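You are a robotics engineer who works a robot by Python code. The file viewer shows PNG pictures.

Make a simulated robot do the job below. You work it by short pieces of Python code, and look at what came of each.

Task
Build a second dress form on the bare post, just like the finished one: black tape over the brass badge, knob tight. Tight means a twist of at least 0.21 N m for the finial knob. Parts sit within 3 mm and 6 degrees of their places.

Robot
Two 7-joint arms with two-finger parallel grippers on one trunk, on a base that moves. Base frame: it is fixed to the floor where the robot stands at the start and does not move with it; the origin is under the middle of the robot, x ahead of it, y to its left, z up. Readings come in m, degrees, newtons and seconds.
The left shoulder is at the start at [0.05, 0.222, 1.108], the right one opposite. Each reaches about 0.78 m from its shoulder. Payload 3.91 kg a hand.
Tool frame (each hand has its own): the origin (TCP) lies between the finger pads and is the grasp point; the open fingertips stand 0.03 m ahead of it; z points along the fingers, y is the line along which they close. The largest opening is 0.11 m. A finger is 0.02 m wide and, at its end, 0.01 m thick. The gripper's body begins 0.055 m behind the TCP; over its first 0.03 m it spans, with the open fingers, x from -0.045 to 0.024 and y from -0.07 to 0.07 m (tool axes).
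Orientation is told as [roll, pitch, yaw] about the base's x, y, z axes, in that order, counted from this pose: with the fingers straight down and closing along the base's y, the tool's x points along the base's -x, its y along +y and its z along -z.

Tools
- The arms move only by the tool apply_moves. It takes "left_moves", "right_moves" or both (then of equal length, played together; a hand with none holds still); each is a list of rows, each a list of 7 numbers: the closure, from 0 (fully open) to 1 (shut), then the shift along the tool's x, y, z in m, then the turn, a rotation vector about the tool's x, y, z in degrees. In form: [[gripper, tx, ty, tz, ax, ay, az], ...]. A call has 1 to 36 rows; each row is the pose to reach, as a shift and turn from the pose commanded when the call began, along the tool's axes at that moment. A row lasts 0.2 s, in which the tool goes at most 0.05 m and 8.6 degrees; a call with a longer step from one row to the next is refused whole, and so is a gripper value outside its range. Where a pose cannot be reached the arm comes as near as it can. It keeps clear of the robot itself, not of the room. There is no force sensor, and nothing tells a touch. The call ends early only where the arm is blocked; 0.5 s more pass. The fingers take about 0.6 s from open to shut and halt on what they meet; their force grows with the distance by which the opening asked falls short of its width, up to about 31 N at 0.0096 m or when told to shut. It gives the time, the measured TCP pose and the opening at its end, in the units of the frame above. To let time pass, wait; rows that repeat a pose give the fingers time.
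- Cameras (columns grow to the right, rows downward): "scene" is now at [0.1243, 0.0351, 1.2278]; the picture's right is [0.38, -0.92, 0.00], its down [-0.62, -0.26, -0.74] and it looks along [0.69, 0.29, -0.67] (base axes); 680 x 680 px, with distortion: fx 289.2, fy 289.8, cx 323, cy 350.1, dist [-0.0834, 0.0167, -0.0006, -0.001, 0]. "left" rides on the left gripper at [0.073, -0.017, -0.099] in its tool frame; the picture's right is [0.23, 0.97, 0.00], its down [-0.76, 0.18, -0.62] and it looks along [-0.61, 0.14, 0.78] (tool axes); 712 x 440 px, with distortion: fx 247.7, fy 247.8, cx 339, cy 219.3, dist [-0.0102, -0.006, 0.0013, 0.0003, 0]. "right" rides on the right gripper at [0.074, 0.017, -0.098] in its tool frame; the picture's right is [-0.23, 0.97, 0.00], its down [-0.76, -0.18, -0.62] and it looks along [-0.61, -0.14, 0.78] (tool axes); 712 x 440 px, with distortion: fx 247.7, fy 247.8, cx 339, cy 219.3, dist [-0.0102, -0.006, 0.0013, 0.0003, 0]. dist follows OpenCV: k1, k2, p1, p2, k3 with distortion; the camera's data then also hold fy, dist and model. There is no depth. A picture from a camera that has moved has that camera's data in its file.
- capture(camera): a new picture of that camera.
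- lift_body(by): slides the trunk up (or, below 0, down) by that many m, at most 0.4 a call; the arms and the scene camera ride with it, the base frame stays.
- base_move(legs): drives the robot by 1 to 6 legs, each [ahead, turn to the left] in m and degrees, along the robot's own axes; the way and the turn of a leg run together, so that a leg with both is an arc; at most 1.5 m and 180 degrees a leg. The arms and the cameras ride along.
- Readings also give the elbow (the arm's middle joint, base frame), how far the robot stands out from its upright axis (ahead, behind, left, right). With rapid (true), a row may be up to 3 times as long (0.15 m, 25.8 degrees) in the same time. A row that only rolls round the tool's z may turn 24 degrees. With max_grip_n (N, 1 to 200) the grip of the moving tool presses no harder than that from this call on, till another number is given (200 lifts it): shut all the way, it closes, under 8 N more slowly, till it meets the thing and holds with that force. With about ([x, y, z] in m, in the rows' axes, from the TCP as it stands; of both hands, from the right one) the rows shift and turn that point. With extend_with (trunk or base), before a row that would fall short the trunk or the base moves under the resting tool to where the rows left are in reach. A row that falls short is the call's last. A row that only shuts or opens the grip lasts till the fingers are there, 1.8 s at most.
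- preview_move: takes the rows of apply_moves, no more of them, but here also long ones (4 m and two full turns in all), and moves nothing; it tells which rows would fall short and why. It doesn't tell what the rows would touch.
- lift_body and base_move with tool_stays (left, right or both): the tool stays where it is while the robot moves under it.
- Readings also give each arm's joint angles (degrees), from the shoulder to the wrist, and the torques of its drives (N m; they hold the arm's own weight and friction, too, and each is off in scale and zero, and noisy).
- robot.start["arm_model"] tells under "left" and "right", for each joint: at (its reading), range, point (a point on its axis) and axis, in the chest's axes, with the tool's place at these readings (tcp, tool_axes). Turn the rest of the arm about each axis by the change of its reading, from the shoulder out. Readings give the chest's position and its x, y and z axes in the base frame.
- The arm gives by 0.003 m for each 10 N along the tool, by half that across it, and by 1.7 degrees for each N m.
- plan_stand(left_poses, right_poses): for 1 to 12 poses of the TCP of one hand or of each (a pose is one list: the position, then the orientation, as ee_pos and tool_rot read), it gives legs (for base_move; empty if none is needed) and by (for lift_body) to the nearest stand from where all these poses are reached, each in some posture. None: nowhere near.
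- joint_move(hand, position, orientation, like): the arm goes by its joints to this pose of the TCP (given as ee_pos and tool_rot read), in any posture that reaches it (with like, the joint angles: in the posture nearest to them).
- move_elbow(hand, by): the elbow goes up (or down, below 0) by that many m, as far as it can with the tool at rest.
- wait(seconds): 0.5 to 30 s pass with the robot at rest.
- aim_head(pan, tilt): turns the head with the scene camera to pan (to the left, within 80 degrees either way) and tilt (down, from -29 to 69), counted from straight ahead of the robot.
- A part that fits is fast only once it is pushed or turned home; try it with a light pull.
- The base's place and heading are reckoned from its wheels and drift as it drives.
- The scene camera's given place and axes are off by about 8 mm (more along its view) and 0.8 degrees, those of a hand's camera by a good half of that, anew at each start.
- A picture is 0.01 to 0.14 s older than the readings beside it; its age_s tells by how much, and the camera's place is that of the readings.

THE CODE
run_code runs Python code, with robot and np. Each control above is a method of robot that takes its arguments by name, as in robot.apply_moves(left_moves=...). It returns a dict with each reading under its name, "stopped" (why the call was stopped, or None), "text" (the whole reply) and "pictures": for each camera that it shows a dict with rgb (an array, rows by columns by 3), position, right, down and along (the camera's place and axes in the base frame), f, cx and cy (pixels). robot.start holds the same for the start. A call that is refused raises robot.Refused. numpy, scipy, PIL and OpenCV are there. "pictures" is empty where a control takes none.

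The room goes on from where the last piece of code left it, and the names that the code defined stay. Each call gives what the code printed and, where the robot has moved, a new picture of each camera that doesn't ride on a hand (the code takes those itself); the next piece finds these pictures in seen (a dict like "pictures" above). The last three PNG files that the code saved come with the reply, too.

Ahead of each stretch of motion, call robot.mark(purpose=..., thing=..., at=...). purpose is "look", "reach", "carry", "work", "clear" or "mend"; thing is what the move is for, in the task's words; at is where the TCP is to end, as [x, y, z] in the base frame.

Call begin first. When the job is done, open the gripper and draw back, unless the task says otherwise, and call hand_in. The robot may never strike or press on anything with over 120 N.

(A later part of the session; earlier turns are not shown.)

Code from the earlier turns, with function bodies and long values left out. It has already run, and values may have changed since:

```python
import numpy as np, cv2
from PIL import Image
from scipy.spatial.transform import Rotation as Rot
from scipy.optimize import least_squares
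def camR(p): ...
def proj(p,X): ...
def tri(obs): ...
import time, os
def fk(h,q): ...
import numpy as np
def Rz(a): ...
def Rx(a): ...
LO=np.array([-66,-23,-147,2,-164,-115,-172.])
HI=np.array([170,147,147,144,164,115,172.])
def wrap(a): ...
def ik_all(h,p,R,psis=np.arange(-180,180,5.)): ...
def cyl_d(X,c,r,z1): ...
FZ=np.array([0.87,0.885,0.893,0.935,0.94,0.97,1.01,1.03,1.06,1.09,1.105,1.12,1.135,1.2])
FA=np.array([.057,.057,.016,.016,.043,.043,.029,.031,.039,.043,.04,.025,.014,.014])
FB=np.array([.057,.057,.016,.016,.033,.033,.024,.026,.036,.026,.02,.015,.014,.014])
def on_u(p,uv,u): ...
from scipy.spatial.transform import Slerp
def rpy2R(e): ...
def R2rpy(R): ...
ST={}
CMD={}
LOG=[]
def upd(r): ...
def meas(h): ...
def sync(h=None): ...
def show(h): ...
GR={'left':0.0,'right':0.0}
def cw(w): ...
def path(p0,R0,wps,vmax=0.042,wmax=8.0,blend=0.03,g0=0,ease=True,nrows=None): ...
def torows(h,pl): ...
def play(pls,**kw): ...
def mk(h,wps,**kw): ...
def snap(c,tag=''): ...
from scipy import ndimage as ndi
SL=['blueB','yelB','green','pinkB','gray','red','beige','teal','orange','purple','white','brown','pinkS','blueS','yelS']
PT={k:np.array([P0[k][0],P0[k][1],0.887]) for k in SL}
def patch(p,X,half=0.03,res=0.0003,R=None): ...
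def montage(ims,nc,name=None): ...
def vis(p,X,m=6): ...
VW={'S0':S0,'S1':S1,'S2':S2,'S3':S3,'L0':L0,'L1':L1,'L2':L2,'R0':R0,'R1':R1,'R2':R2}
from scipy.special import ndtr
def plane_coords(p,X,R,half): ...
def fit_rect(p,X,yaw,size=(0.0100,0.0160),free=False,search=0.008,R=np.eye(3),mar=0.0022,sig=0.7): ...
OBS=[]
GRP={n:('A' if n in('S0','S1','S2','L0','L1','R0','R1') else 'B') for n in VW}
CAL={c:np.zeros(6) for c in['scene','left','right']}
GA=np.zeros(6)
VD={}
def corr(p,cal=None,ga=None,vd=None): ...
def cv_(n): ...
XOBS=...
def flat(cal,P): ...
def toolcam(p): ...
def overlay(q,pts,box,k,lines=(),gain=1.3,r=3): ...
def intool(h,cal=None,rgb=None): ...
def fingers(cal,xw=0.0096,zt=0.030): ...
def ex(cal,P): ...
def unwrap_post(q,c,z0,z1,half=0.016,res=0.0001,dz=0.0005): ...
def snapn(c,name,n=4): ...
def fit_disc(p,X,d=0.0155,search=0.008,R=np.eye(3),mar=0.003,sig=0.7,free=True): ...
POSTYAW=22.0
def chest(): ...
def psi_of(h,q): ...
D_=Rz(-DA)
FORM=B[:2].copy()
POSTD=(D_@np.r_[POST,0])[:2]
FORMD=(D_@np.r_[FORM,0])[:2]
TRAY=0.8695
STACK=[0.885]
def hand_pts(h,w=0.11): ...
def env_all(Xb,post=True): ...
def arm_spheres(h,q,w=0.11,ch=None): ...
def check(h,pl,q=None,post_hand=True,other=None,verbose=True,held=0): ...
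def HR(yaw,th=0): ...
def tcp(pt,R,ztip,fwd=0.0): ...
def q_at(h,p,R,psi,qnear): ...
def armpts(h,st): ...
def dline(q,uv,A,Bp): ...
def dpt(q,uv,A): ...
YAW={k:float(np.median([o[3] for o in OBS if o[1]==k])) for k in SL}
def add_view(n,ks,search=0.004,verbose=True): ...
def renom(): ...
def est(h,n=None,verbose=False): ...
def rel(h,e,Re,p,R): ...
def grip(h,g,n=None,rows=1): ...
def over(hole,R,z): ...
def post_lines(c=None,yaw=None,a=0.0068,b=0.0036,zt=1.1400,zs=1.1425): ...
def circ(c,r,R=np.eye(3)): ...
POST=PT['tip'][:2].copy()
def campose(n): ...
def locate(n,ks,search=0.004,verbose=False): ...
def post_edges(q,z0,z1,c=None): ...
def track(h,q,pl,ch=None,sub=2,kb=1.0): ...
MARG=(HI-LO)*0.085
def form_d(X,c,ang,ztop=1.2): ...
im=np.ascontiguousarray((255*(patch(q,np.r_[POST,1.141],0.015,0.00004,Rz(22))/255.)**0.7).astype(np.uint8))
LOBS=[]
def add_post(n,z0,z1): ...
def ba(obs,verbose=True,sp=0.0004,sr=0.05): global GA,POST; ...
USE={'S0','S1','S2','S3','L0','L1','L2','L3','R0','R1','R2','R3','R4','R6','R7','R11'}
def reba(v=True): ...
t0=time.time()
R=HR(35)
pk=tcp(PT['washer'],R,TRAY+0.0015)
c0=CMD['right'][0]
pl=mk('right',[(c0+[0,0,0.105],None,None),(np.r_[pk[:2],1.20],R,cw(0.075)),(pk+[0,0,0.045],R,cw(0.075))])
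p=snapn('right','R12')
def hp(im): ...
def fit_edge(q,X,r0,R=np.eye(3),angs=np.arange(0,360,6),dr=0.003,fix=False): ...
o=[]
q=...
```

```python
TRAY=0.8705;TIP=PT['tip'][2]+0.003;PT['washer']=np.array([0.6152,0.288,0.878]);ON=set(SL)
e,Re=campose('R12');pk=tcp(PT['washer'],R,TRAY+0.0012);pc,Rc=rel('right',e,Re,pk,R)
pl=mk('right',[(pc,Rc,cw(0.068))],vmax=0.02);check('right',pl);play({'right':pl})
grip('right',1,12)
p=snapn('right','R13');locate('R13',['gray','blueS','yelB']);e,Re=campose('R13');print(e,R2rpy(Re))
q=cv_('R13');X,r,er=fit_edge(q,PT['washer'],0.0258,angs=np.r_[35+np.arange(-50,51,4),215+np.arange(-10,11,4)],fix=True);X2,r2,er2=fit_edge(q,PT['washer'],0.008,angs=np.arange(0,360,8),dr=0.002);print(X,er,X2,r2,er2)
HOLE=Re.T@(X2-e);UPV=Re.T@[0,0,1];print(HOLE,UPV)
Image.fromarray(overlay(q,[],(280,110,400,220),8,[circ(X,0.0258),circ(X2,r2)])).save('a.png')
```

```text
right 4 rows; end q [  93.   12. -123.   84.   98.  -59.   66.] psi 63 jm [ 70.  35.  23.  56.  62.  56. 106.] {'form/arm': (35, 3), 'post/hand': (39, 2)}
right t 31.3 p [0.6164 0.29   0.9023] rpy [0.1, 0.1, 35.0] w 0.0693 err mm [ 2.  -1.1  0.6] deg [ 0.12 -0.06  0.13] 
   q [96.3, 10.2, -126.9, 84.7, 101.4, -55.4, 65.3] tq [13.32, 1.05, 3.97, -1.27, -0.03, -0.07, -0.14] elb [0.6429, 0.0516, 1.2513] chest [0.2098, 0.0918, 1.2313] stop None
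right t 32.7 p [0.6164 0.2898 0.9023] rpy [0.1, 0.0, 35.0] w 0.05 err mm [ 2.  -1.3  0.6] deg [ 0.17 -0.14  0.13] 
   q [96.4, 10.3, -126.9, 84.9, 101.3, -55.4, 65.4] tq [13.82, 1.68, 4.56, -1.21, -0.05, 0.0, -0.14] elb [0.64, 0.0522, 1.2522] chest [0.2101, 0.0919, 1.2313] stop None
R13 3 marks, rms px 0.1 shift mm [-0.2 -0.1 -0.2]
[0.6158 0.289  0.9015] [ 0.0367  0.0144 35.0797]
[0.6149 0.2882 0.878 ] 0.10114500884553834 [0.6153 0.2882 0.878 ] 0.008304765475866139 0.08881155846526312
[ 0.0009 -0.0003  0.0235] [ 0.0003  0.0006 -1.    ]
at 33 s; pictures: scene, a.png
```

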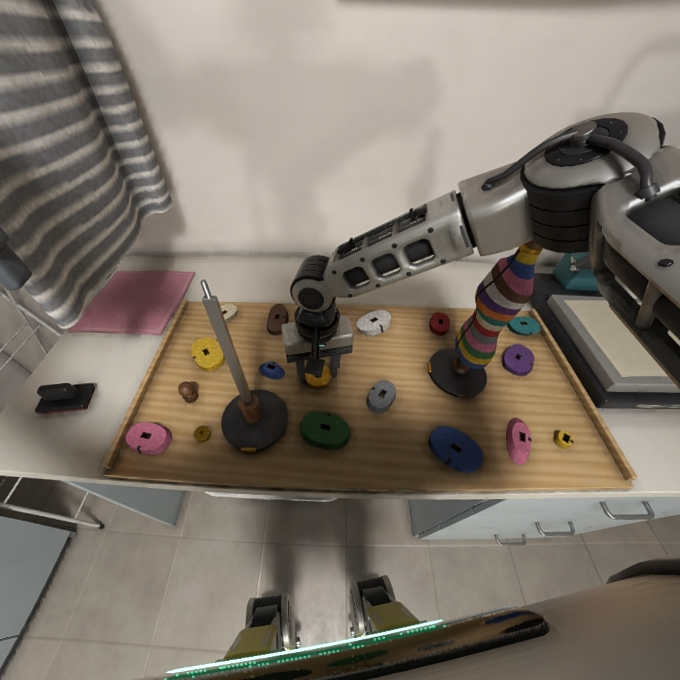

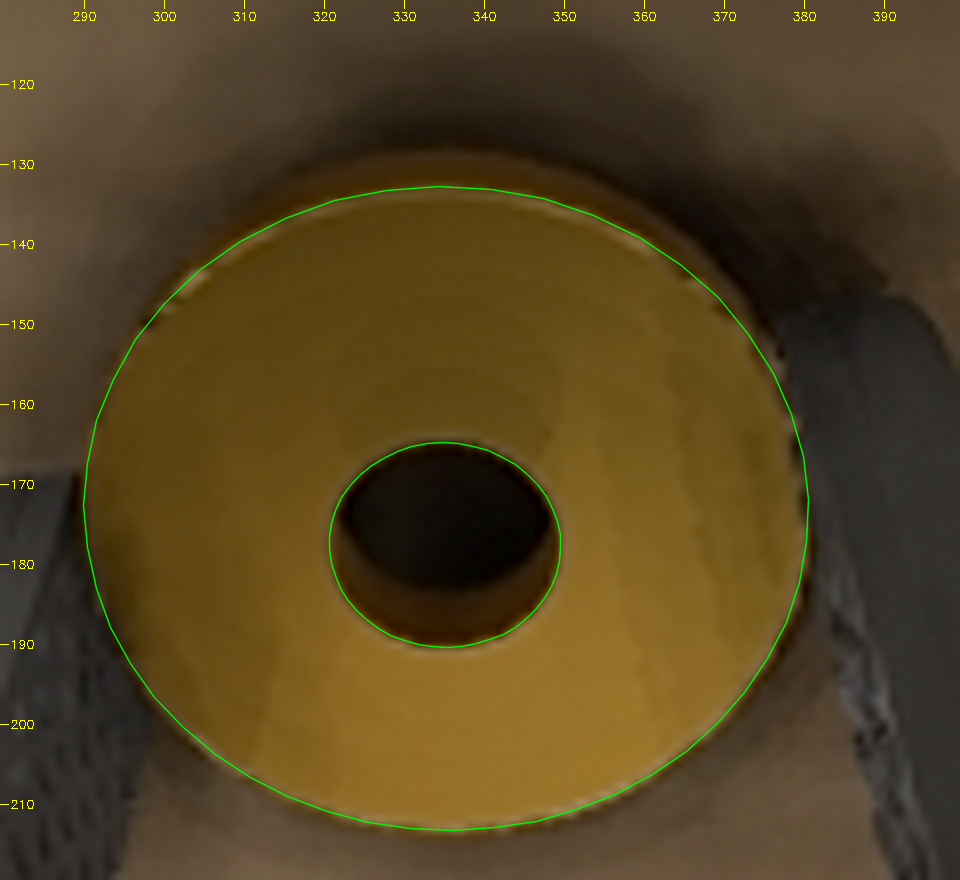

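```python
def carry_path(h,tg,R,zc,g=1,up=0.10,extra=None):
    c0,R0_=CMD[h];Rm=Slerp([0,1],Rot.from_matrix([R0_,R]))(0.7).as_matrix()
    d=tg[:2]-c0[:2];L=np.linalg.norm(d);near=tg[:2]-d/L*min(L,0.11)
    w=[(c0+[0,0,up],None,g),(np.r_[near,zc],Rm,g),(np.r_[tg[:2],zc],R,g)]
    a=mk(h,w,blend=0.035);return a+path(a[-1][0],R,[(tg,R,g)],vmax=0.018,g0=g)
tg=np.r_[POST,1.157]-R@HOLE
robot.mark(purpose="carry",thing="brass washer onto the post",at=[tg[0],tg[1],1.12])
pl=carry_path('right',tg,R,1.225);check('right',pl,held=0.026)
play({'right':pl})
def MARKS(): return [k for k in SL if k in ON]
p=snapn('right','R14');locate('R14',['green','gray','red','pinkB','pinkS','blueB']);e,Re=campose('R14');q=cv_('R14')
X2,r2,er2=fit_edge(q,e+Re@HOLE,0.0083,angs=35+180+np.arange(-120,121,8),dr=0.0015,fix=True);X,r,er=fit_edge(q,e+Re@HOLE,0.0258,angs=np.r_[35+np.arange(-50,51,4),215+np.arange(-50,51,4)],fix=True)
print(Re.T@(X2-e),Re.T@(X-e),X2,X,POST,post_edges(q,1.0,1.07))
Image.fromarray(overlay(q,[],(280,110,400,220),8,[circ(X,0.0258),circ(X2,r2)]+post_lines())).save('a.png')
```

```text
right 16 rows; end q [ 125.   -1. -104.   84.  127.  -82.   74.] psi 56 jm [42. 22. 23. 53. 34. 25. 98.] {'form/arm': (44, 0), 'post/hand': (44, 9), 'post/held': (58, 0), 'other': (42, 12)}
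right t 36.4 p [0.4887 0.3539 1.1791] rpy [0.1, 0.0, 35.0] w 0.05 err mm [ 0.1  0.3 -1.4] deg [ 0.08  0.06 -0.  ] 
   q [125.8, -0.9, -104.9, 84.1, 127.7, -81.1, 73.5] tq [11.29, 4.79, 4.66, -3.75, -0.07, 0.06, -0.24] elb [0.5629, 0.0766, 1.4035] chest [0.21, 0.0926, 1.2321] stop None
R14 6 marks, rms px 0.1 shift mm [0.1 0.6 0.5]
[ 0.0009 -0.0003  0.0235] [ 0.0009 -0.0006  0.0235] [0.4874 0.3519 1.1561] [0.4875 0.3517 1.1561] [0.488  0.3529] (np.float64(0.0005499999999999997), array([ 0.3505, -0.9366]), np.float64(0.0149), np.float64(0.013781509167092323))
at 36 s; pictures: scene, a.png
```

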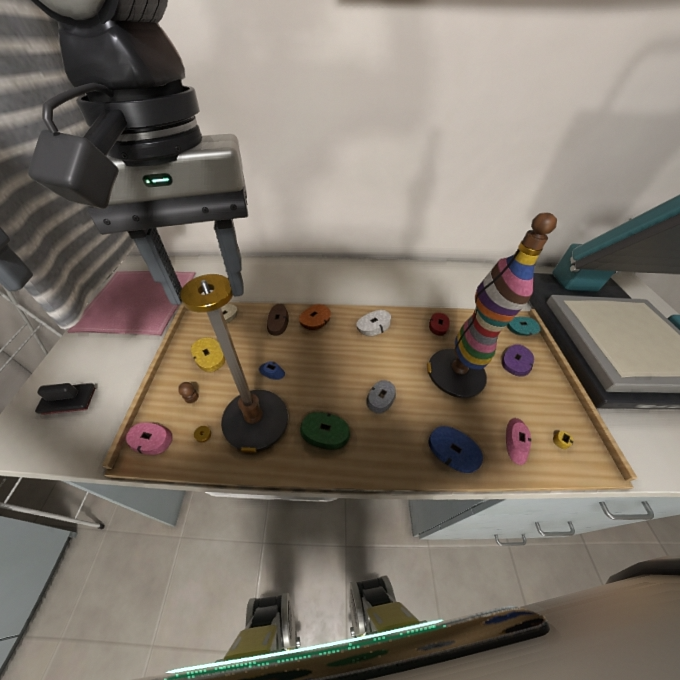

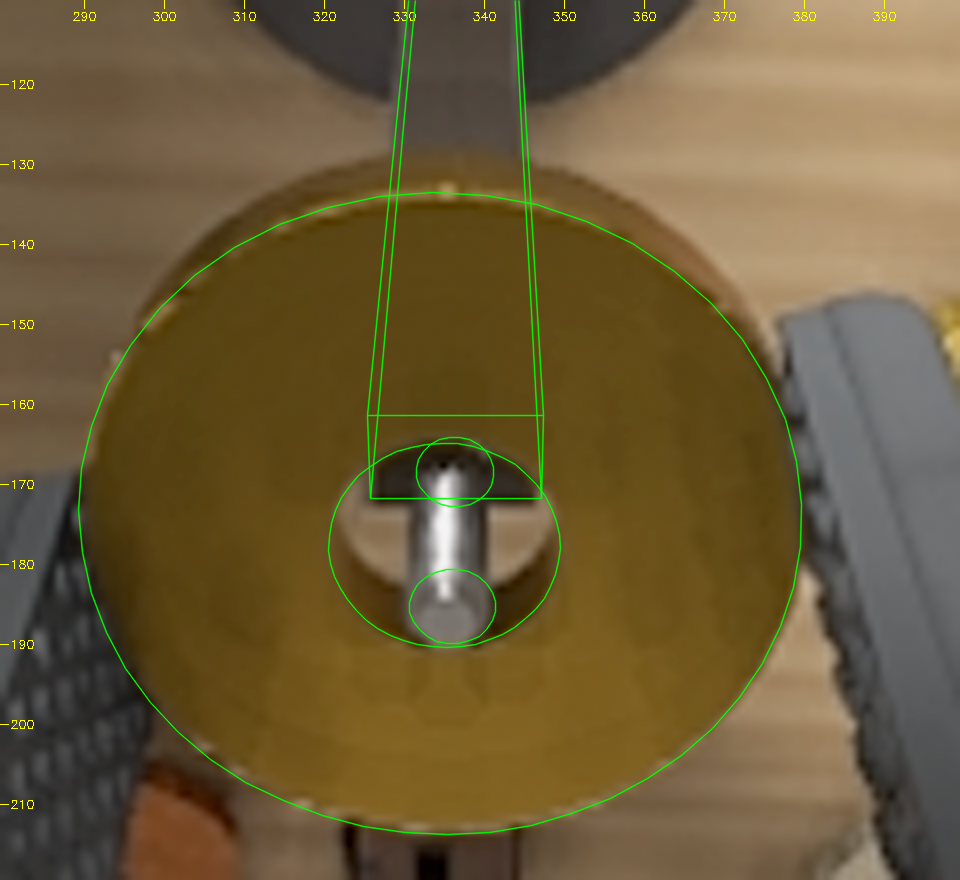

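```python
c0,Rc=CMD['right'];d=np.array([0.00076,0.00058,0])
play({'right':[(c0+d+[0,0,-z],Rc,1) for z in (0.002,0.006,0.011,0.016)]})
p=snapn('right','R15',2);it=intool('right',rgb=p['rgb']);X,r,er=fit_edge(it,HOLE,0.0258,R=np.diag([-1.,1,-1]),angs=np.r_[np.arange(-50,51,4),180+np.arange(-50,51,4)],fix=True);print((X-HOLE)*1e3,er)
if np.linalg.norm(X-HOLE)<0.0012:
    play({'right':mk('right',[(np.r_[CMD['right'][0][:2],1.121],Rc,1)],vmax=0.018)})
    robot.mark(purpose="clear",thing="brass washer",at=CMD['right'][0].tolist())
    grip('right',cw(0.08));p=snapn('right','R16',2)
Image.fromarray(p['rgb'][30:270,210:470]).resize((1040,960),Image.LANCZOS).save('a.png')
```

```text
right t 37.6 p [0.4895 0.3549 1.1633] rpy [0.1, 0.0, 35.0] w 0.0498 err mm [ 0.2  0.7 -1.2] deg [ 0.08  0.06 -0.  ] 
   q [124.4, -1.2, -105.7, 85.0, 126.4, -79.4, 74.2] tq [11.36, 4.74, 4.74, -3.78, -0.08, 0.08, -0.15] elb [0.5658, 0.0811, 1.3942] chest [0.21, 0.0926, 1.2321] stop None
[ 0.0454 -0.3308  0.    ] 0.38949098985799324
right t 38.7 p [0.4895 0.3534 1.1201] rpy [0.2, 0.1, 35.0] w 0.0498 err mm [ 0.2 -0.8 -0.9] deg [ 0.11  0.2  -0.  ] 
   q [121.3, -1.6, -109.4, 88.1, 123.5, -73.7, 75.8] tq [11.62, 4.09, 4.44, -4.04, -0.23, -0.2, -0.16] elb [0.5713, 0.0877, 1.3804] chest [0.2098, 0.0927, 1.2319] stop None
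right t 39.3 p [0.4908 0.3523 1.1205] rpy [0.1, -0.2, 35.0] w 0.0802 err mm [ 1.5 -1.9 -0.5] deg [ 0.2  -0.11  0.  ] 
   q [121.4, -1.5, -109.3, 88.4, 123.3, -73.6, 75.9] tq [11.83, 4.09, 4.91, -3.19, 0.08, -0.08, -0.23] elb [0.5741, 0.0849, 1.381] chest [0.2101, 0.0925, 1.2319] stop None
at 39 s; pictures: scene, a.png
```

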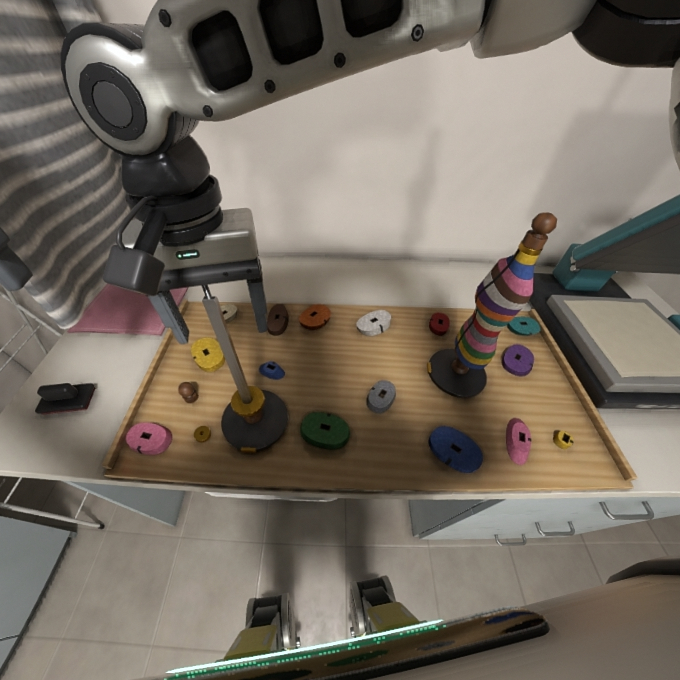

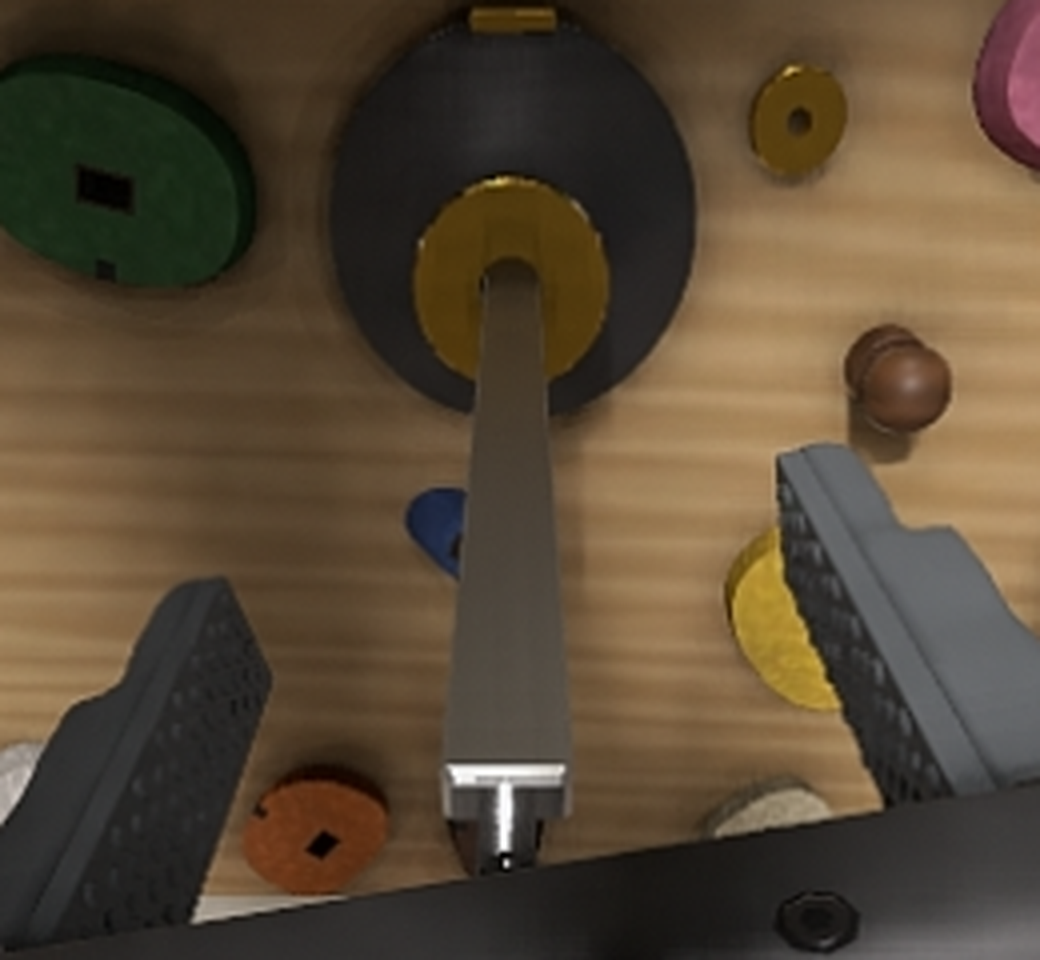

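```python
YAW['teal']=-152.
for k in SL:
    ys=[(o[3] if k!='red' or o[3]>0 else o[3]+180) for o in OBS if o[1]==k and o[0] not in('S0','S1','S2')]
    YAW[k]=float(np.median(ys))
print({k:round(v,1) for k,v in YAW.items()})
best_view={'blueB':'S4','yelB':'L3','green':'R6','pinkB':'R6','gray':'R12','red':'R3','beige':'L3','teal':'S4','orange':'R3','purple':'S4','white':'R2','brown':'R11','pinkS':'R2','blueS':'R11','yelS':'R2'}
ims=[]
for k in SL:
    im=np.ascontiguousarray((255*(patch(cv_(best_view[k]),PT[k],0.055,0.0003,Rz(YAW[k]))/255.)**0.7).astype(np.uint8))
    for i in range(-5,6): 
        x=int(183+i*10/0.3);cv2.line(im,(x,180),(x,186),(255,255,255),1);cv2.line(im,(180,x),(186,x),(255,255,255),1)
    cv2.putText(im,k,(3,14),0,.5,(255,255,255),1);ims.append(im)
montage(ims,4,'a.png');
```

```text
{'blueB': 163.9, 'yelB': 149.5, 'green': 7.9, 'pinkB': -167.7, 'gray': 79.2, 'red': 92.6, 'beige': 69.4, 'teal': -151.4, 'orange': -106.2, 'purple': -109.8, 'white': -123.5, 'brown': -68.6, 'pinkS': -89.2, 'blueS': -1.6, 'yelS': -110.2}
at 39 s; pictures: a.png
```

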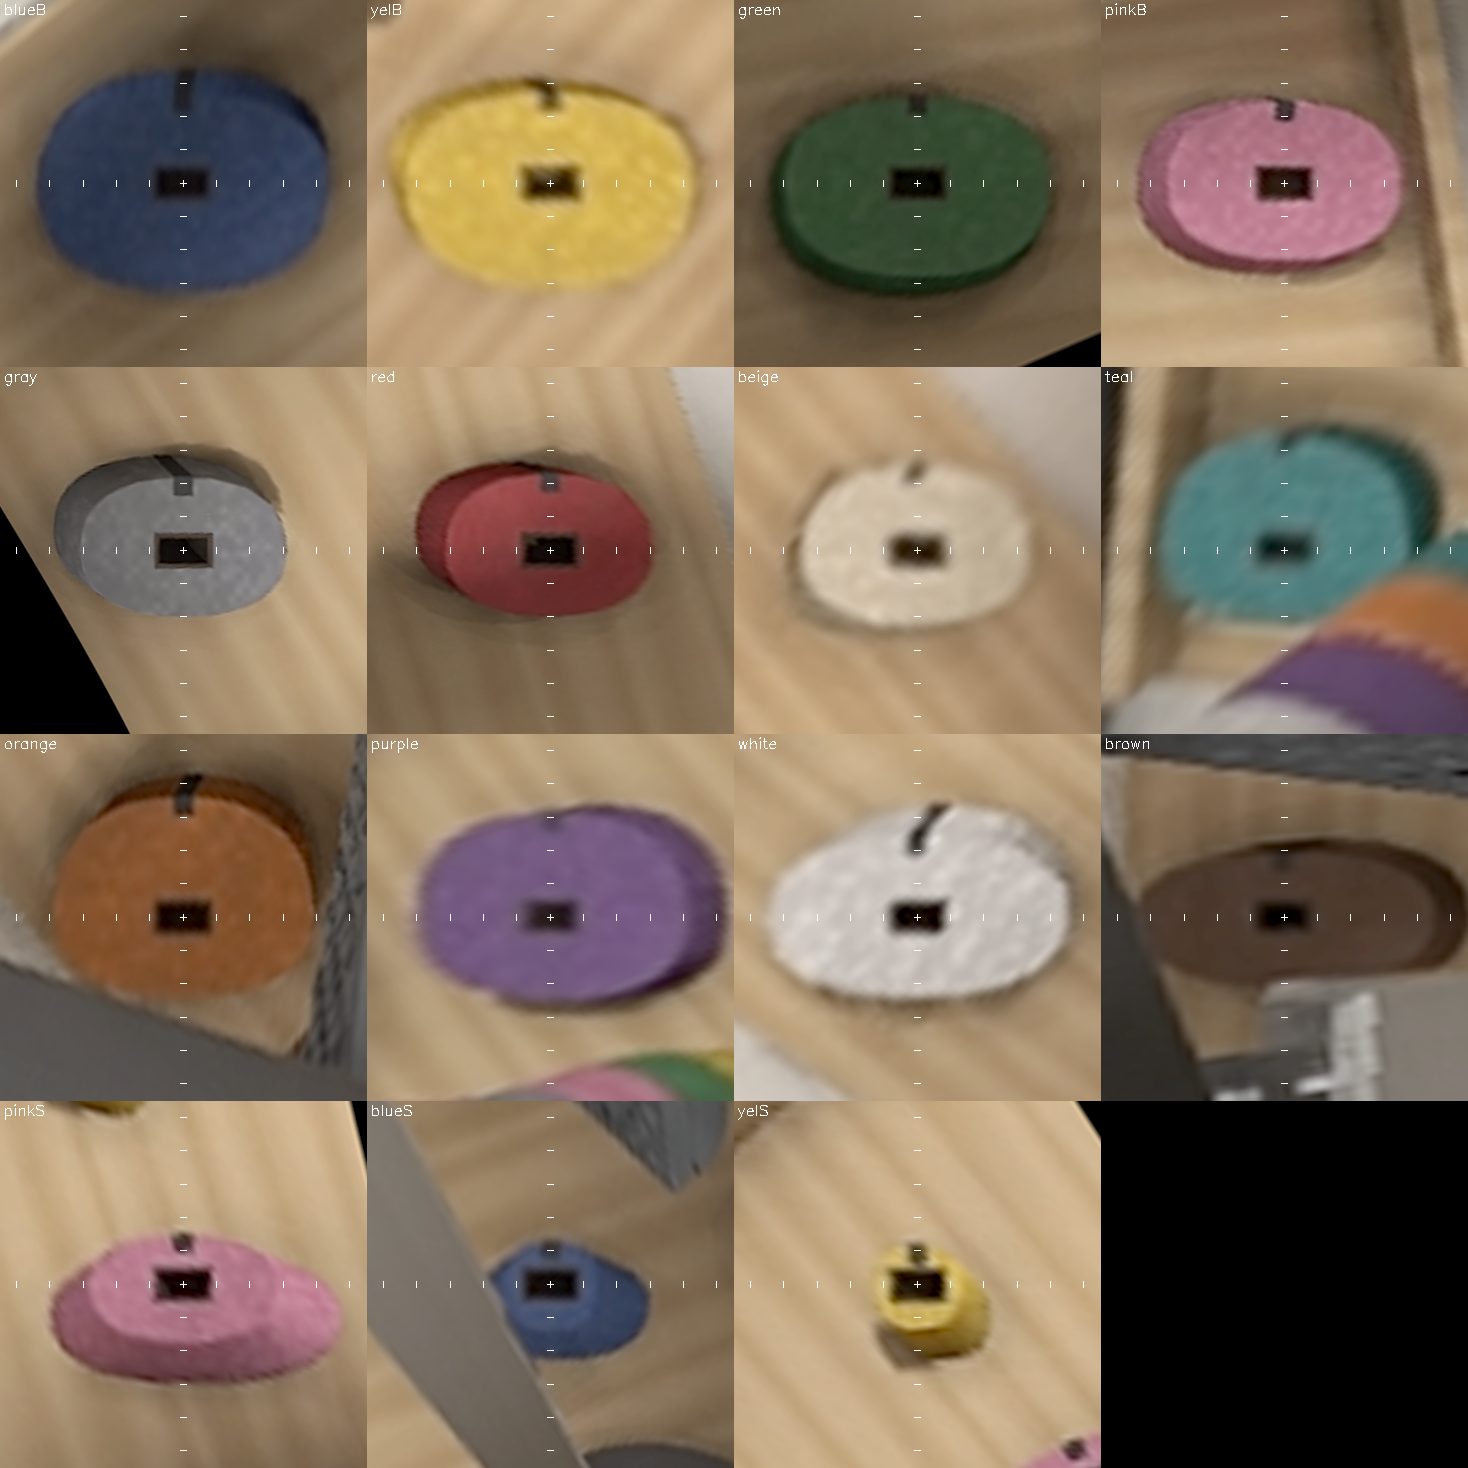

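```python
TOP=dict(blueB=(28,33,44),yelB=(28,31.5,42.5),green=(27,28.5,39.5),pinkB=(25,24,35),gray=(22,20,30.5),red=(23.5,20,31),beige=(26,22,33.5),teal=(31,23,36.5),orange=(36,25,39.5),purple=(31,26,41),white=(24.5,25,45),brown=(19,22,44),pinkS=(15,17.5,27.5),blueS=(13,14,14.5),yelS=(12,13,13))
BOT={k:(TOP[SL[i-1]] if i else (27,31,42)) for i,k in enumerate(SL)}
DIM={k:np.maximum(TOP[k],BOT[k])*1e-3 for k in SL};TH=0.0137
def centre(k,X=None,yaw=None):
    X=PT[k] if X is None else X;yaw=YAW[k] if yaw is None else yaw
    return X+Rz(yaw)@np.array([(DIM[k][0]-DIM[k][1])/2,0,0])
def width(k,a): return DIM[k][0]+DIM[k][1] if a%180 else 2*DIM[k][2]
POSE={'right':[35.,0.],'left':[31.5,0.]}   # unwrapped yaw, tilt
def seq(p0,yt0,g0,wps,**kw):
    """wps: (p,yaw,tilt,g); yaw unwrapped"""
    W=[];pp=np.array(p0);y,t=yt0;g=g0
    for p,y1,t1,g1 in wps:
        n=int(abs(y1-y)//100)+1
        for i in range(1,n+1): f=i/n;W.append((pp+(np.array(p)-pp)*f,HR(y+(y1-y)*f,t+(t1-t)*f),g+(g1-g)*f))
        pp=np.array(p);y,t,g=y1,t1,g1
    return path(p0,HR(*yt0),W,g0=g0,**kw)
def lerp(a,b,f): return a+(b-a)*f
def reach_path(p0,yt0,g0,pk,yaw,th,g,from_post=True,hov=0.045,zc=1.21,zlow=1.02,fr=0.75,via=None):
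    w=[];y0,t0=yt0;A=np.array(p0)
    if from_post: A=np.r_[p0[:2],max(p0[2],1.225)];w.append((A,y0,t0,g0))
    Bp=np.r_[lerp(A[:2],pk[:2],fr),zc]
    if via is not None: w.append((np.array(via),lerp(y0,yaw,.4),lerp(t0,th,.4),g))
    w+=[(Bp,lerp(y0,yaw,.75),lerp(t0,th,.75),g),(np.r_[pk[:2],zlow],yaw,th,g),(pk+[0,0,hov],yaw,th,g)]
    return seq(p0,yt0,g0,w,blend=0.04)
def carry_seq(pk,yaw,th,tg,yaw2,zlow=1.0,zc=1.235,fr=0.3,via=None):
    d=tg[:2]-pk[:2];L=np.linalg.norm(d);mid=pk[:2]+d*min(fr,max(0,1-0.13/L))
    w=[(np.r_[pk[:2],zlow],yaw,th,1),(np.r_[mid,zc-0.01],lerp(yaw,yaw2,.55),th,1)]
    if via is not None: w.append((np.array(via),lerp(yaw,yaw2,.75),th,1))
    w.append((np.r_[tg[:2],zc],yaw2,th,1))
    a=seq(pk,(yaw,th),1,w,blend=0.04);return a+path(a[-1][0],a[-1][1],[(tg,a[-1][1],1)],vmax=0.018,g0=1)
def finger_clear(k,pk,R,w):
    F=np.array([[x,s*(w/2+y),z] for x in(-.01,0,.01) for s in(-1,1) for y in(0,.011) for z in(0.03,0.015)])@R.T+pk;b=(9,'')
    for j in ON-{k}:
        L=(F-centre(j))@Rz(YAW[j]);rr=np.hypot(L[:,0],L[:,1]);A=(DIM[j][0]+DIM[j][1])/2;e=(np.abs(L[:,0]/rr/A)**2.4+np.abs(L[:,1]/rr/DIM[j][2])**2.4)**(-1/2.4);b=min(b,((rr-e).min(),j))
    Fd=F@D_.T
    for nm,d in [('rim',min(0.366-Fd[:,1].max(),Fd[:,1].min()+0.456)),('base',np.linalg.norm(F[:,:2]-POST,axis=1).min()-0.057),('fbase',np.linalg.norm(F[:,:2]-FORM,axis=1).min()-0.057),('knob',np.linalg.norm(F[:,:2]-[0.477,0.483],axis=1).min()-0.015)]: b=min(b,(d,nm))
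    return round(b[0]*1e3),b[1]
def evaluate(k,h,a,th,yp,y2,p0=None,yt0=None,q0=None,from_post=True,other=None,rk={},ck={},verbose=False):
    p0=CMD[h][0] if p0 is None else p0;yt0=POSE[h] if yt0 is None else yt0;R=HR(yp,th);w=min(0.11,width(k,a)+0.022);g=cw(w)
    pk=tcp(centre(k),R,TRAY+0.0012);pl=reach_path(p0,yt0,GR[h],pk,yp,th,g,from_post,**rk);pl=pl+path(pl[-1][0],R,[(pk,R,g)],g0=g)
    r1=check(h,pl,q0,other=other,verbose=verbose)
    if r1 is None: return None
    hole=R.T@(PT[k]-pk);R2=HR(y2,th);tg=np.r_[POST,1.195]-R2@hole;g2=cw(width(k,a))
    pl2=carry_seq(pk,yp,th,tg,y2,**ck);pl2=pl2+path(tg,R2,[(tg-[0,0,0.09],R2,1)],g0=1);pl2=[(p,R_,g2) for p,R_,_ in pl2]
    r2=check(h,pl2,r1[0],other=other,held=DIM[k][2],verbose=verbose)
    if r2 is None: return None
    mn={}
    for r in(r1,r2):
        for kk,v in r[1].items(): mn[kk]=min(mn.get(kk,9),v[0])
    return dict(a=a,th=th,yp=round(yp),y2=round(y2),rows=len(pl)+len(pl2),jm=np.round(np.minimum(r1[2],r2[2])).astype(int).tolist(),cl={kk:round(v*1e3) for kk,v in mn.items() if v<0.035},fing=finger_clear(k,pk,R,w),qpick=r1[0],qend=r2[0],pend=pl2[-1][0])
def cands(k,h,ths=(0,),As=(0,90,180,270),**kw):
    out=[];y0=(kw.get('yt0') or POSE[h])[0]
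    lo,hi=(-75,275) if h=='right' else (-170,190)
    for th in ths:
        for a in As:
            for yp in [wrap(YAW[k]+180+a)+m for m in(-360,0,360)]:
                for y2 in [wrap(POSTYAW+a)+m for m in(-360,0,360)]:
                    if not(lo-50<yp<hi+20 and lo<y2<hi+20) or abs(yp-y2)>230: continue
                    r=evaluate(k,h,a,th,yp,y2,**kw)
                    if r: out.append(r);print({x:v for x,v in r.items() if x not in('qend','qpick','pend')})
    return out
STACK[0]=0.94
t0=time.time();o=cands('blueB','right',(0,12));print(time.time()-t0)
```

```text
{'a': 0, 'th': 0, 'yp': -16, 'y2': 22, 'rows': 43, 'jm': [24, 22, 20, 1, 32, 18, 52], 'cl': {'post/hand': 27}, 'fing': (45, 'pinkS')}
{'a': 90, 'th': 0, 'yp': 74, 'y2': 112, 'rows': 43, 'jm': [37, 22, 23, 1, 33, 18, 97], 'cl': {'post/hand': 29}, 'fing': (56, 'fbase')}
{'a': 180, 'th': 0, 'yp': 164, 'y2': 202, 'rows': 49, 'jm': [41, 22, 27, 1, 34, 17, 81], 'cl': {'post/hand': 31}, 'fing': (45, 'pinkS')}
{'a': 180, 'th': 12, 'yp': 164, 'y2': 202, 'rows': 49, 'jm': [41, 21, 35, 8, 33, 16, 74], 'cl': {'form/hand': 26, 'post/hand': 32}, 'fing': (44, 'pinkS')}
2.229196548461914
at 39 s; pictures: none, as the robot has not moved
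```

```python
def fit_hole(q,X,Rp,free=False,so=None,si=None,search=0.002,ysearch=6,inner=True):
    """liner's outer and inner rectangle, 3 colour regions. X: guess of top centre; Rp columns: tape dir, across, up"""
    so=np.array(SO if so is None else so);si=np.array(SI if si is None else si)
    a,b,I=plane_coords(q,X,Rp,0.016);ga=np.gradient(a);gb=np.gradient(b);J=np.array([[ga[0].mean(),ga[1].mean()],[gb[0].mean(),gb[1].mean()]]);g1,g2=np.linalg.norm(J,axis=1)*0.62
    def cov(x,a,b,sz):
        c,s=np.cos(x[2]),np.sin(x[2]);e,f=c*(a-x[0])+s*(b-x[1]),-s*(a-x[0])+c*(b-x[1])
        return ndtr((sz[0]/2-abs(e))/g1)*ndtr((sz[1]/2-abs(f))/g2),e,f
    def res(x,m,so,si,rel=False):
        am,bm,Y=a[m],b[m],I[m];Co,e,f=cov(x,am,bm,so);Ci=cov(x,am,bm,si)[0]
        A=np.c_[1-Co,Co-Ci,Ci,(1-Co)*e*100,(1-Co)*f*100,Ci*e*100,Ci*f*100];w=np.linalg.lstsq(A,Y,rcond=None)[0];r=(A@w-Y).ravel()
        return np.sqrt(np.mean(r**2))/np.sqrt(np.mean((Y-Y.mean(0))**2)) if rel else r
    def msk(x):
        _,e,f=cov(x,a,b,so);m=(abs(e)<so[0]/2+0.0014+g1)&(abs(f)<so[1]/2+0.0014+g2)
        return m&~((abs(e)<si[0]/2-0.0006-g1)&(abs(f)<si[1]/2-0.0006-g2)) if not inner else m
    G=[(da,db,np.radians(dy)) for da in np.arange(-search,search+1e-6,0.0005) for db in np.arange(-search,search+1e-6,0.0005) for dy in np.arange(-ysearch,ysearch+.1,3)]
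    x=np.array(min(G,key=lambda x:res(x,msk(x),so,si,True)))
    for it in range(2):
        m=msk(x);f=lambda z:res(np.r_[z[:2]*1e-3,z[2]/10],m,z[3:5]*1e-3 if free else so,z[5:7]*1e-3 if free else si)
        s=least_squares(f,np.r_[x[:2]*1e3,x[2]*10,np.r_[so,si]*1e3 if free else []],loss='soft_l1',f_scale=4);x=np.r_[s.x[:2]*1e-3,s.x[2]/10]
    if free: so,si=s.x[3:5]*1e-3,s.x[5:7]*1e-3
    return X+Rp@np.r_[x[:2],0],Rp@Rz(np.degrees(x[2])),round(res(x,m,so,si,True),2),np.r_[so,si]*1e3
SO=(0.0100,0.0170);SI=(0.0078,0.0148)
def yawof(R): return np.degrees(np.arctan2(R[1,0],R[0,0]))
for n,k in [('R12','gray'),('R12','blueS'),('R12','yelB'),('R13','gray'),('R13','blueS'),('R4','blueS'),('R3','red'),('R11','green')]:
    X,Rp,e,sz=fit_hole(cv_(n),PT[k],Rz(YAW[k]),free=True);print(n,k,((X-PT[k])*1e3).round(2),round(yawof(Rp),1),e,sz.round(2))
```

```text
R12 gray [ 0.02 -0.09  0.  ] 79.4 0.15 [10.69 17.71  7.76 14.62]
R12 blueS [ 0.04 -0.1   0.  ] -1.7 0.1 [10.73 17.75  7.88 14.82]
R12 yelB [0.14 0.3  0.  ] 149.0 0.19 [10.69 17.4   7.58 15.43]
R13 gray [ 0.05 -0.07  0.  ] 79.5 0.14 [10.69 17.66  7.7  14.42]
R13 blueS [ 0.13 -0.18  0.  ] -1.7 0.11 [10.71 17.7   7.79 14.6 ]
R4 blueS [-0.17  0.05  0.  ] -1.9 0.12 [10.75 17.57  7.8  14.36]
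R3 red [ 0.08 -0.16  0.  ] 92.6 0.16 [11.25 17.97  8.09 14.97]
R11 green [ 0.03 -0.08  0.  ] 7.5 0.14 [10.28 17.31  8.44 15.41]
at 39 s; pictures: none, as the robot has not moved
```

```python
SO=(0.0107,0.0177);SI=(0.0078,0.0147)
NAME=dict(blueB='large blue slice',yelB='large yellow slice',green='green slice',pinkB='large pink slice',gray='grey slice',red='red slice',beige='beige slice',teal='teal slice',orange='orange slice',purple='purple slice',white='white slice',brown='brown slice',pinkS='pink shoulder slice',blueS='small blue slice',yelS='yellow neck slice')
def reach_path(p0,yt0,g0,pk,yaw,th,g,from_post=True,hov=0.045,zc=1.21,zlow=1.02,fr=0.75,via=None,off=(0,0)):
    w=[];y0,t0=yt0;A=np.array(p0)
    if from_post: A=np.r_[p0[:2],max(p0[2],1.225)];w.append((A,y0,t0,g0))
    Bp=np.r_[lerp(A[:2],pk[:2],fr),zc]
    if via is not None: w.append((np.array(via),lerp(y0,yaw,.4),lerp(t0,th,.4),g))
    w+=[(Bp,lerp(y0,yaw,.65),lerp(t0,th,.65),g),(np.r_[pk[:2]+off,zlow],yaw,th,g),(pk+[0,0,hov],yaw,th,g)]
    return seq(p0,yt0,g0,w,blend=0.04)
def carry_seq(pk,yaw,th,tg,yaw2,zlow=1.0,zc=1.235,fr=0.3,via=None,off=(0,0),f1=0.0):
    d=tg[:2]-pk[:2];L=np.linalg.norm(d);mid=pk[:2]+d*min(fr,max(0,1-0.13/L))
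    w=[(pk+[0,0,0.04],yaw,th,1),(np.r_[pk[:2]+off,zlow],lerp(yaw,yaw2,f1),th,1),(np.r_[mid,zc-0.01],lerp(yaw,yaw2,.55),th,1)]
    if via is not None: w.append((np.array(via),lerp(yaw,yaw2,.75),th,1))
    w.append((np.r_[tg[:2],zc],yaw2,th,1))
    a=seq(pk,(yaw,th),1,w,blend=0.035);return a+path(a[-1][0],a[-1][1],[(tg,a[-1][1],1)],vmax=0.018,g0=1)
J={}
def prev(h,pl):
    st=max(1,int(np.ceil(len(pl)/36)));r=robot.preview_move(**{h+'_moves':torows(h,pl[::-1][::st][::-1])});print('preview:',r['text']);return 'every row is in reach' in r['text']
def plan_reach(k,h,a,th,yp,y2,rk={},ck={},wextra=0.022,ztip=0.0012):
    R=HR(yp,th);w=min(0.11,width(k,a)+wextra);pk=tcp(centre(k),R,TRAY+ztip)
    J[h]=dict(k=k,a=a,th=th,yp=yp,y2=y2,ck=ck,g=cw(w),pk=pk,ztip=ztip)
    pl=reach_path(CMD[h][0],POSE[h],GR[h],pk,yp,th,cw(w),**rk);return pl
CNT=[100]
def look(h,n=4,marks=None,exclude=()):
    CNT[0]+=1;name=h[0].upper()+str(CNT[0]);snapn(h,name,n);q=cv_(name)
    ks=[k for k in (marks or SL) if k in ON and k not in exclude and vis(q,PT[k],12)]
    if h!='scene':
        e,Re=campose(name);w=ST[h+'_gripper_width'];ks=[k for k in ks if not occl(h,q,e,Re,w,PT[k])]
    locate(name,ks);return name
def occl(h,q,e,Re,w,X):
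    t=np.linspace(0.02,0.97,120)[:,None];P=q['position']*(1-t)+X*t;L=(P-e)@Re;m=0.002+0.009*t[:,0]
    if np.any((L[:,0]<0.022+m)&(L[:,0]>-0.045)&(abs(L[:,1])<0.07+m)&(L[:,2]<-0.055+m)&(L[:,2]>-0.11)): return True
    if np.any((abs(L[:,0])<0.011+m)&(abs(abs(L[:,1])-w/2-0.007)<0.008+m)&(L[:,2]<0.03+m)&(L[:,2]>-0.06)): return True
    if J.get(h,{}).get('held') and np.any((np.hypot(L[:,0],L[:,1])<0.05)&(abs(L[:,2]-0.024)<0.01)): return True
    Pd=P@D_.T
    return bool(np.any(form_d(Pd,FORMD,164)<m) or np.any(cyl_d(Pd,POSTD,0.008,1.166)<m) or np.any(form_d(Pd,POSTD,91,STACK[0])<m))
rk=dict(fr=0.6,off=(-0.005,0.06),zlow=1.03);ck=dict(off=(-0.005,0.06),zlow=1.02,fr=0.5)
r=evaluate('blueB','right',90,0,73.9,112,rk=rk,ck=ck,verbose=True)
pl=plan_reach('blueB','right',90,0,73.9,112,rk,ck)
if prev('right',pl) and min(r['jm'])>3:
    robot.mark(purpose="reach",thing=NAME['blueB'],at=J['right']['pk'].tolist())
    play({'right':pl});POSE['right']=[73.9,0];n=look('right',exclude=['blueB']);Image.fromarray(VW[n]['rgb']).resize((1424,880),Image.LANCZOS).save('a.png')
```

```text
right 20 rows; end q [  87.   68. -123.  135.   63.  -67.   30.] psi 75 jm [38. 22. 21.  4. 34. 28. 97.] {'form/hand': (42, 19), 'other': (44, 1), 'post/hand': (30, 4)}
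right 22 rows; end q [111.   1. -98.  88. 111. -84.   4.] psi 70 jm [ 49.  23.  25.   5.  42.  18. 137.] {'form/hand': (42, 0), 'post/hand': (60, 12), 'form/held': (64, 0), 'other': (57, 19)}
preview: every row is in reach
right t 43.1 p [0.5694 0.0194 0.9472] rpy [-0.2, -0.5, 74.0] w 0.0832 err mm [-0.4 -0.9  0.5] deg [ 0.43 -0.33  0.1 ] 
   q [97.3, 71.3, -123.9, 139.4, 70.0, -70.7, 28.4] tq [6.83, 0.25, 3.8, 1.52, -0.04, -0.05, -0.14] elb [0.6072, -0.2472, 1.237] chest [0.2098, 0.0926, 1.2328] stop None
R101 2 marks, rms px 0.03 shift mm [1.  0.3 0.4]
at 43 s; pictures: scene, a.png
```

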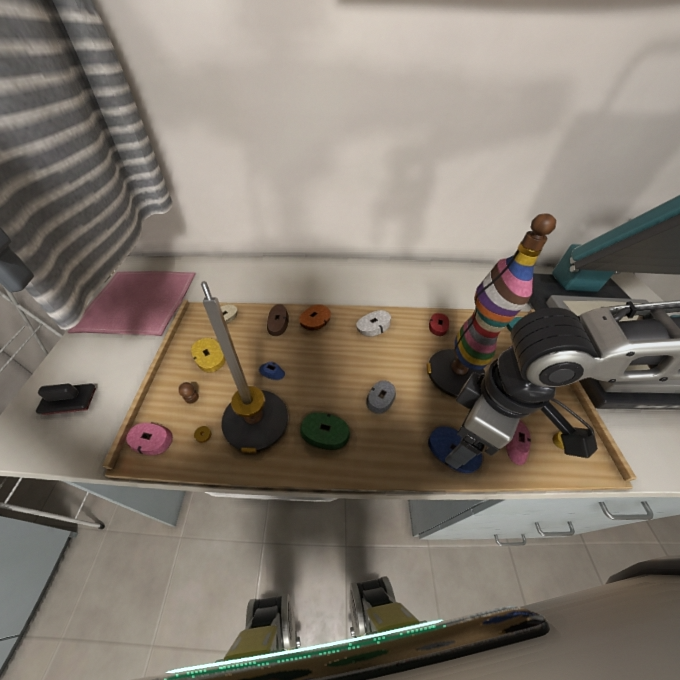

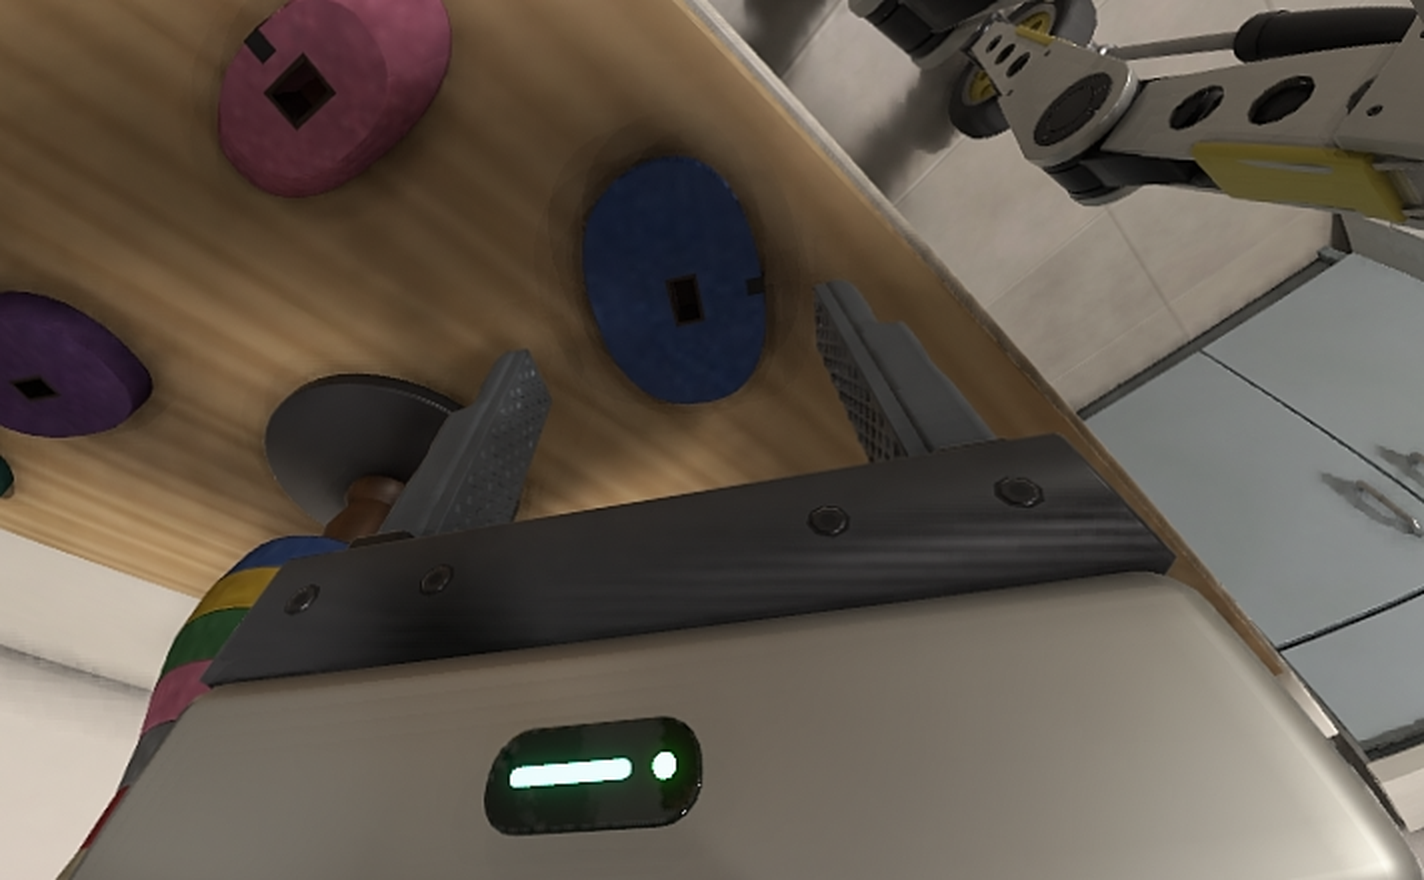

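```python
def holeimg(q,X,Rp,extra=(),half=60,k=7,gain=1.6):
    u,v=proj(q,X)[0].astype(int);rc=lambda s:np.array([[s[0]/2*i,s[1]/2*j,0] for i,j in((1,1),(1,-1),(-1,-1),(-1,1),(1,1))])@Rp.T+X
    return overlay(q,[],(max(0,u-half),max(0,v-half),max(0,u-half)+2*half,max(0,v-half)+2*half),k,[rc(SO)]+list(extra),gain=gain)
def take(h,n,force=10,dz=0.0):
    j=J[h];k=j['k'];q=cv_(n);X,Rp,er,_=fit_hole(q,PT[k],Rz(YAW[k]),search=0.003);yaw=yawof(Rp);dy=wrap(yaw-YAW[k])
    print('part',((X-PT[k])*1e3).round(1),'dyaw',round(dy,1),'fit',er)
    if er>0.45 or abs(dy)>5: Image.fromarray(holeimg(q,X,Rp)).save('a.png');print('BAD FIT');return False
    j['yp']+=dy;R=HR(j['yp'],j['th']);pk=tcp(centre(k,X,yaw),R,TRAY+j['ztip']+dz);e,Re=campose(n);pc,Rc=rel(h,e,Re,pk,R);j['pk']=pk
    pl=mk(h,[(pc,Rc,j['g'])],vmax=0.02);check(h,pl);play({h:pl});POSE[h]=[j['yp'],j['th']]
    grip(h,1,force);ON.discard(k);n2=look(h);e,Re=campose(n2);q=cv_(n2)
    c=centre(k,X,yaw);sh=-((c-e)@Re[:,1])*Re[:,1]*[1,1,0]
    X2,Rp2,er,_=fit_hole(q,X+sh,Rp,search=0.003);j['hole']=Re.T@(X2-e);j['Rp']=Re.T@Rp2;j['held']=True
    low=min((e+Re@[s*0.0096,0,0.03])[2] for s in(-1,1))
    print('in hand: hole',j['hole'],'moved',((X2-X)*1e3).round(1),'turned',round(wrap(yawof(Rp2)-yaw),1),'fit',er,'tip over tray',round((low-TRAY)*1e3,1),'width',ST[h+'_gripper_width'],'expected',width(k,j['a']))
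    Image.fromarray(holeimg(q,X2,Rp2)).save('a.png');return True
take('right',n)
```

```text
part [ 0.3 -0.1  0. ] dyaw -0.5 fit 0.16
right 4 rows; end q [  87.   68. -123.  135.   63.  -67.   31.] psi 75 jm [ 74.  76.  24.   5.  94.  44. 141.] {'form/hand': (43, 2)}
right t 44.2 p [0.5693 0.0209 0.9027] rpy [-0.1, 0.4, 73.3] w 0.0832 err mm [ 0.9 -0.1  0.4] deg [-0.03 -0.28 -0.03] 
   q [87.3, 67.6, -122.7, 134.9, 63.0, -67.0, 31.3] tq [7.52, 1.43, 3.84, 2.08, 0.05, -0.09, -0.21] elb [0.618, -0.2324, 1.2153] chest [0.2093, 0.0916, 1.2316] stop None
right t 46.2 p [0.5695 0.0211 0.9029] rpy [-0.2, 0.4, 73.4] w 0.0591 err mm [1.1 0.1 0.6] deg [-0.06 -0.38  0.07] 
   q [87.3, 67.6, -122.8, 134.9, 62.9, -67.0, 31.4] tq [6.98, 1.1, 3.7, 1.66, -0.02, -0.05, -0.17] elb [0.618, -0.2324, 1.2153] chest [0.2093, 0.0917, 1.2318] stop None
R102 1 marks, rms px 0.01 shift mm [-0.2  0.2 -0.2]
in hand: hole [0.0004 0.0026 0.0191] moved [-1.3  1.4  0. ] turned 0.2 fit 0.15 tip over tray 2.3 width 0.0591 expected 0.061
at 46 s; pictures: scene, a.png
```

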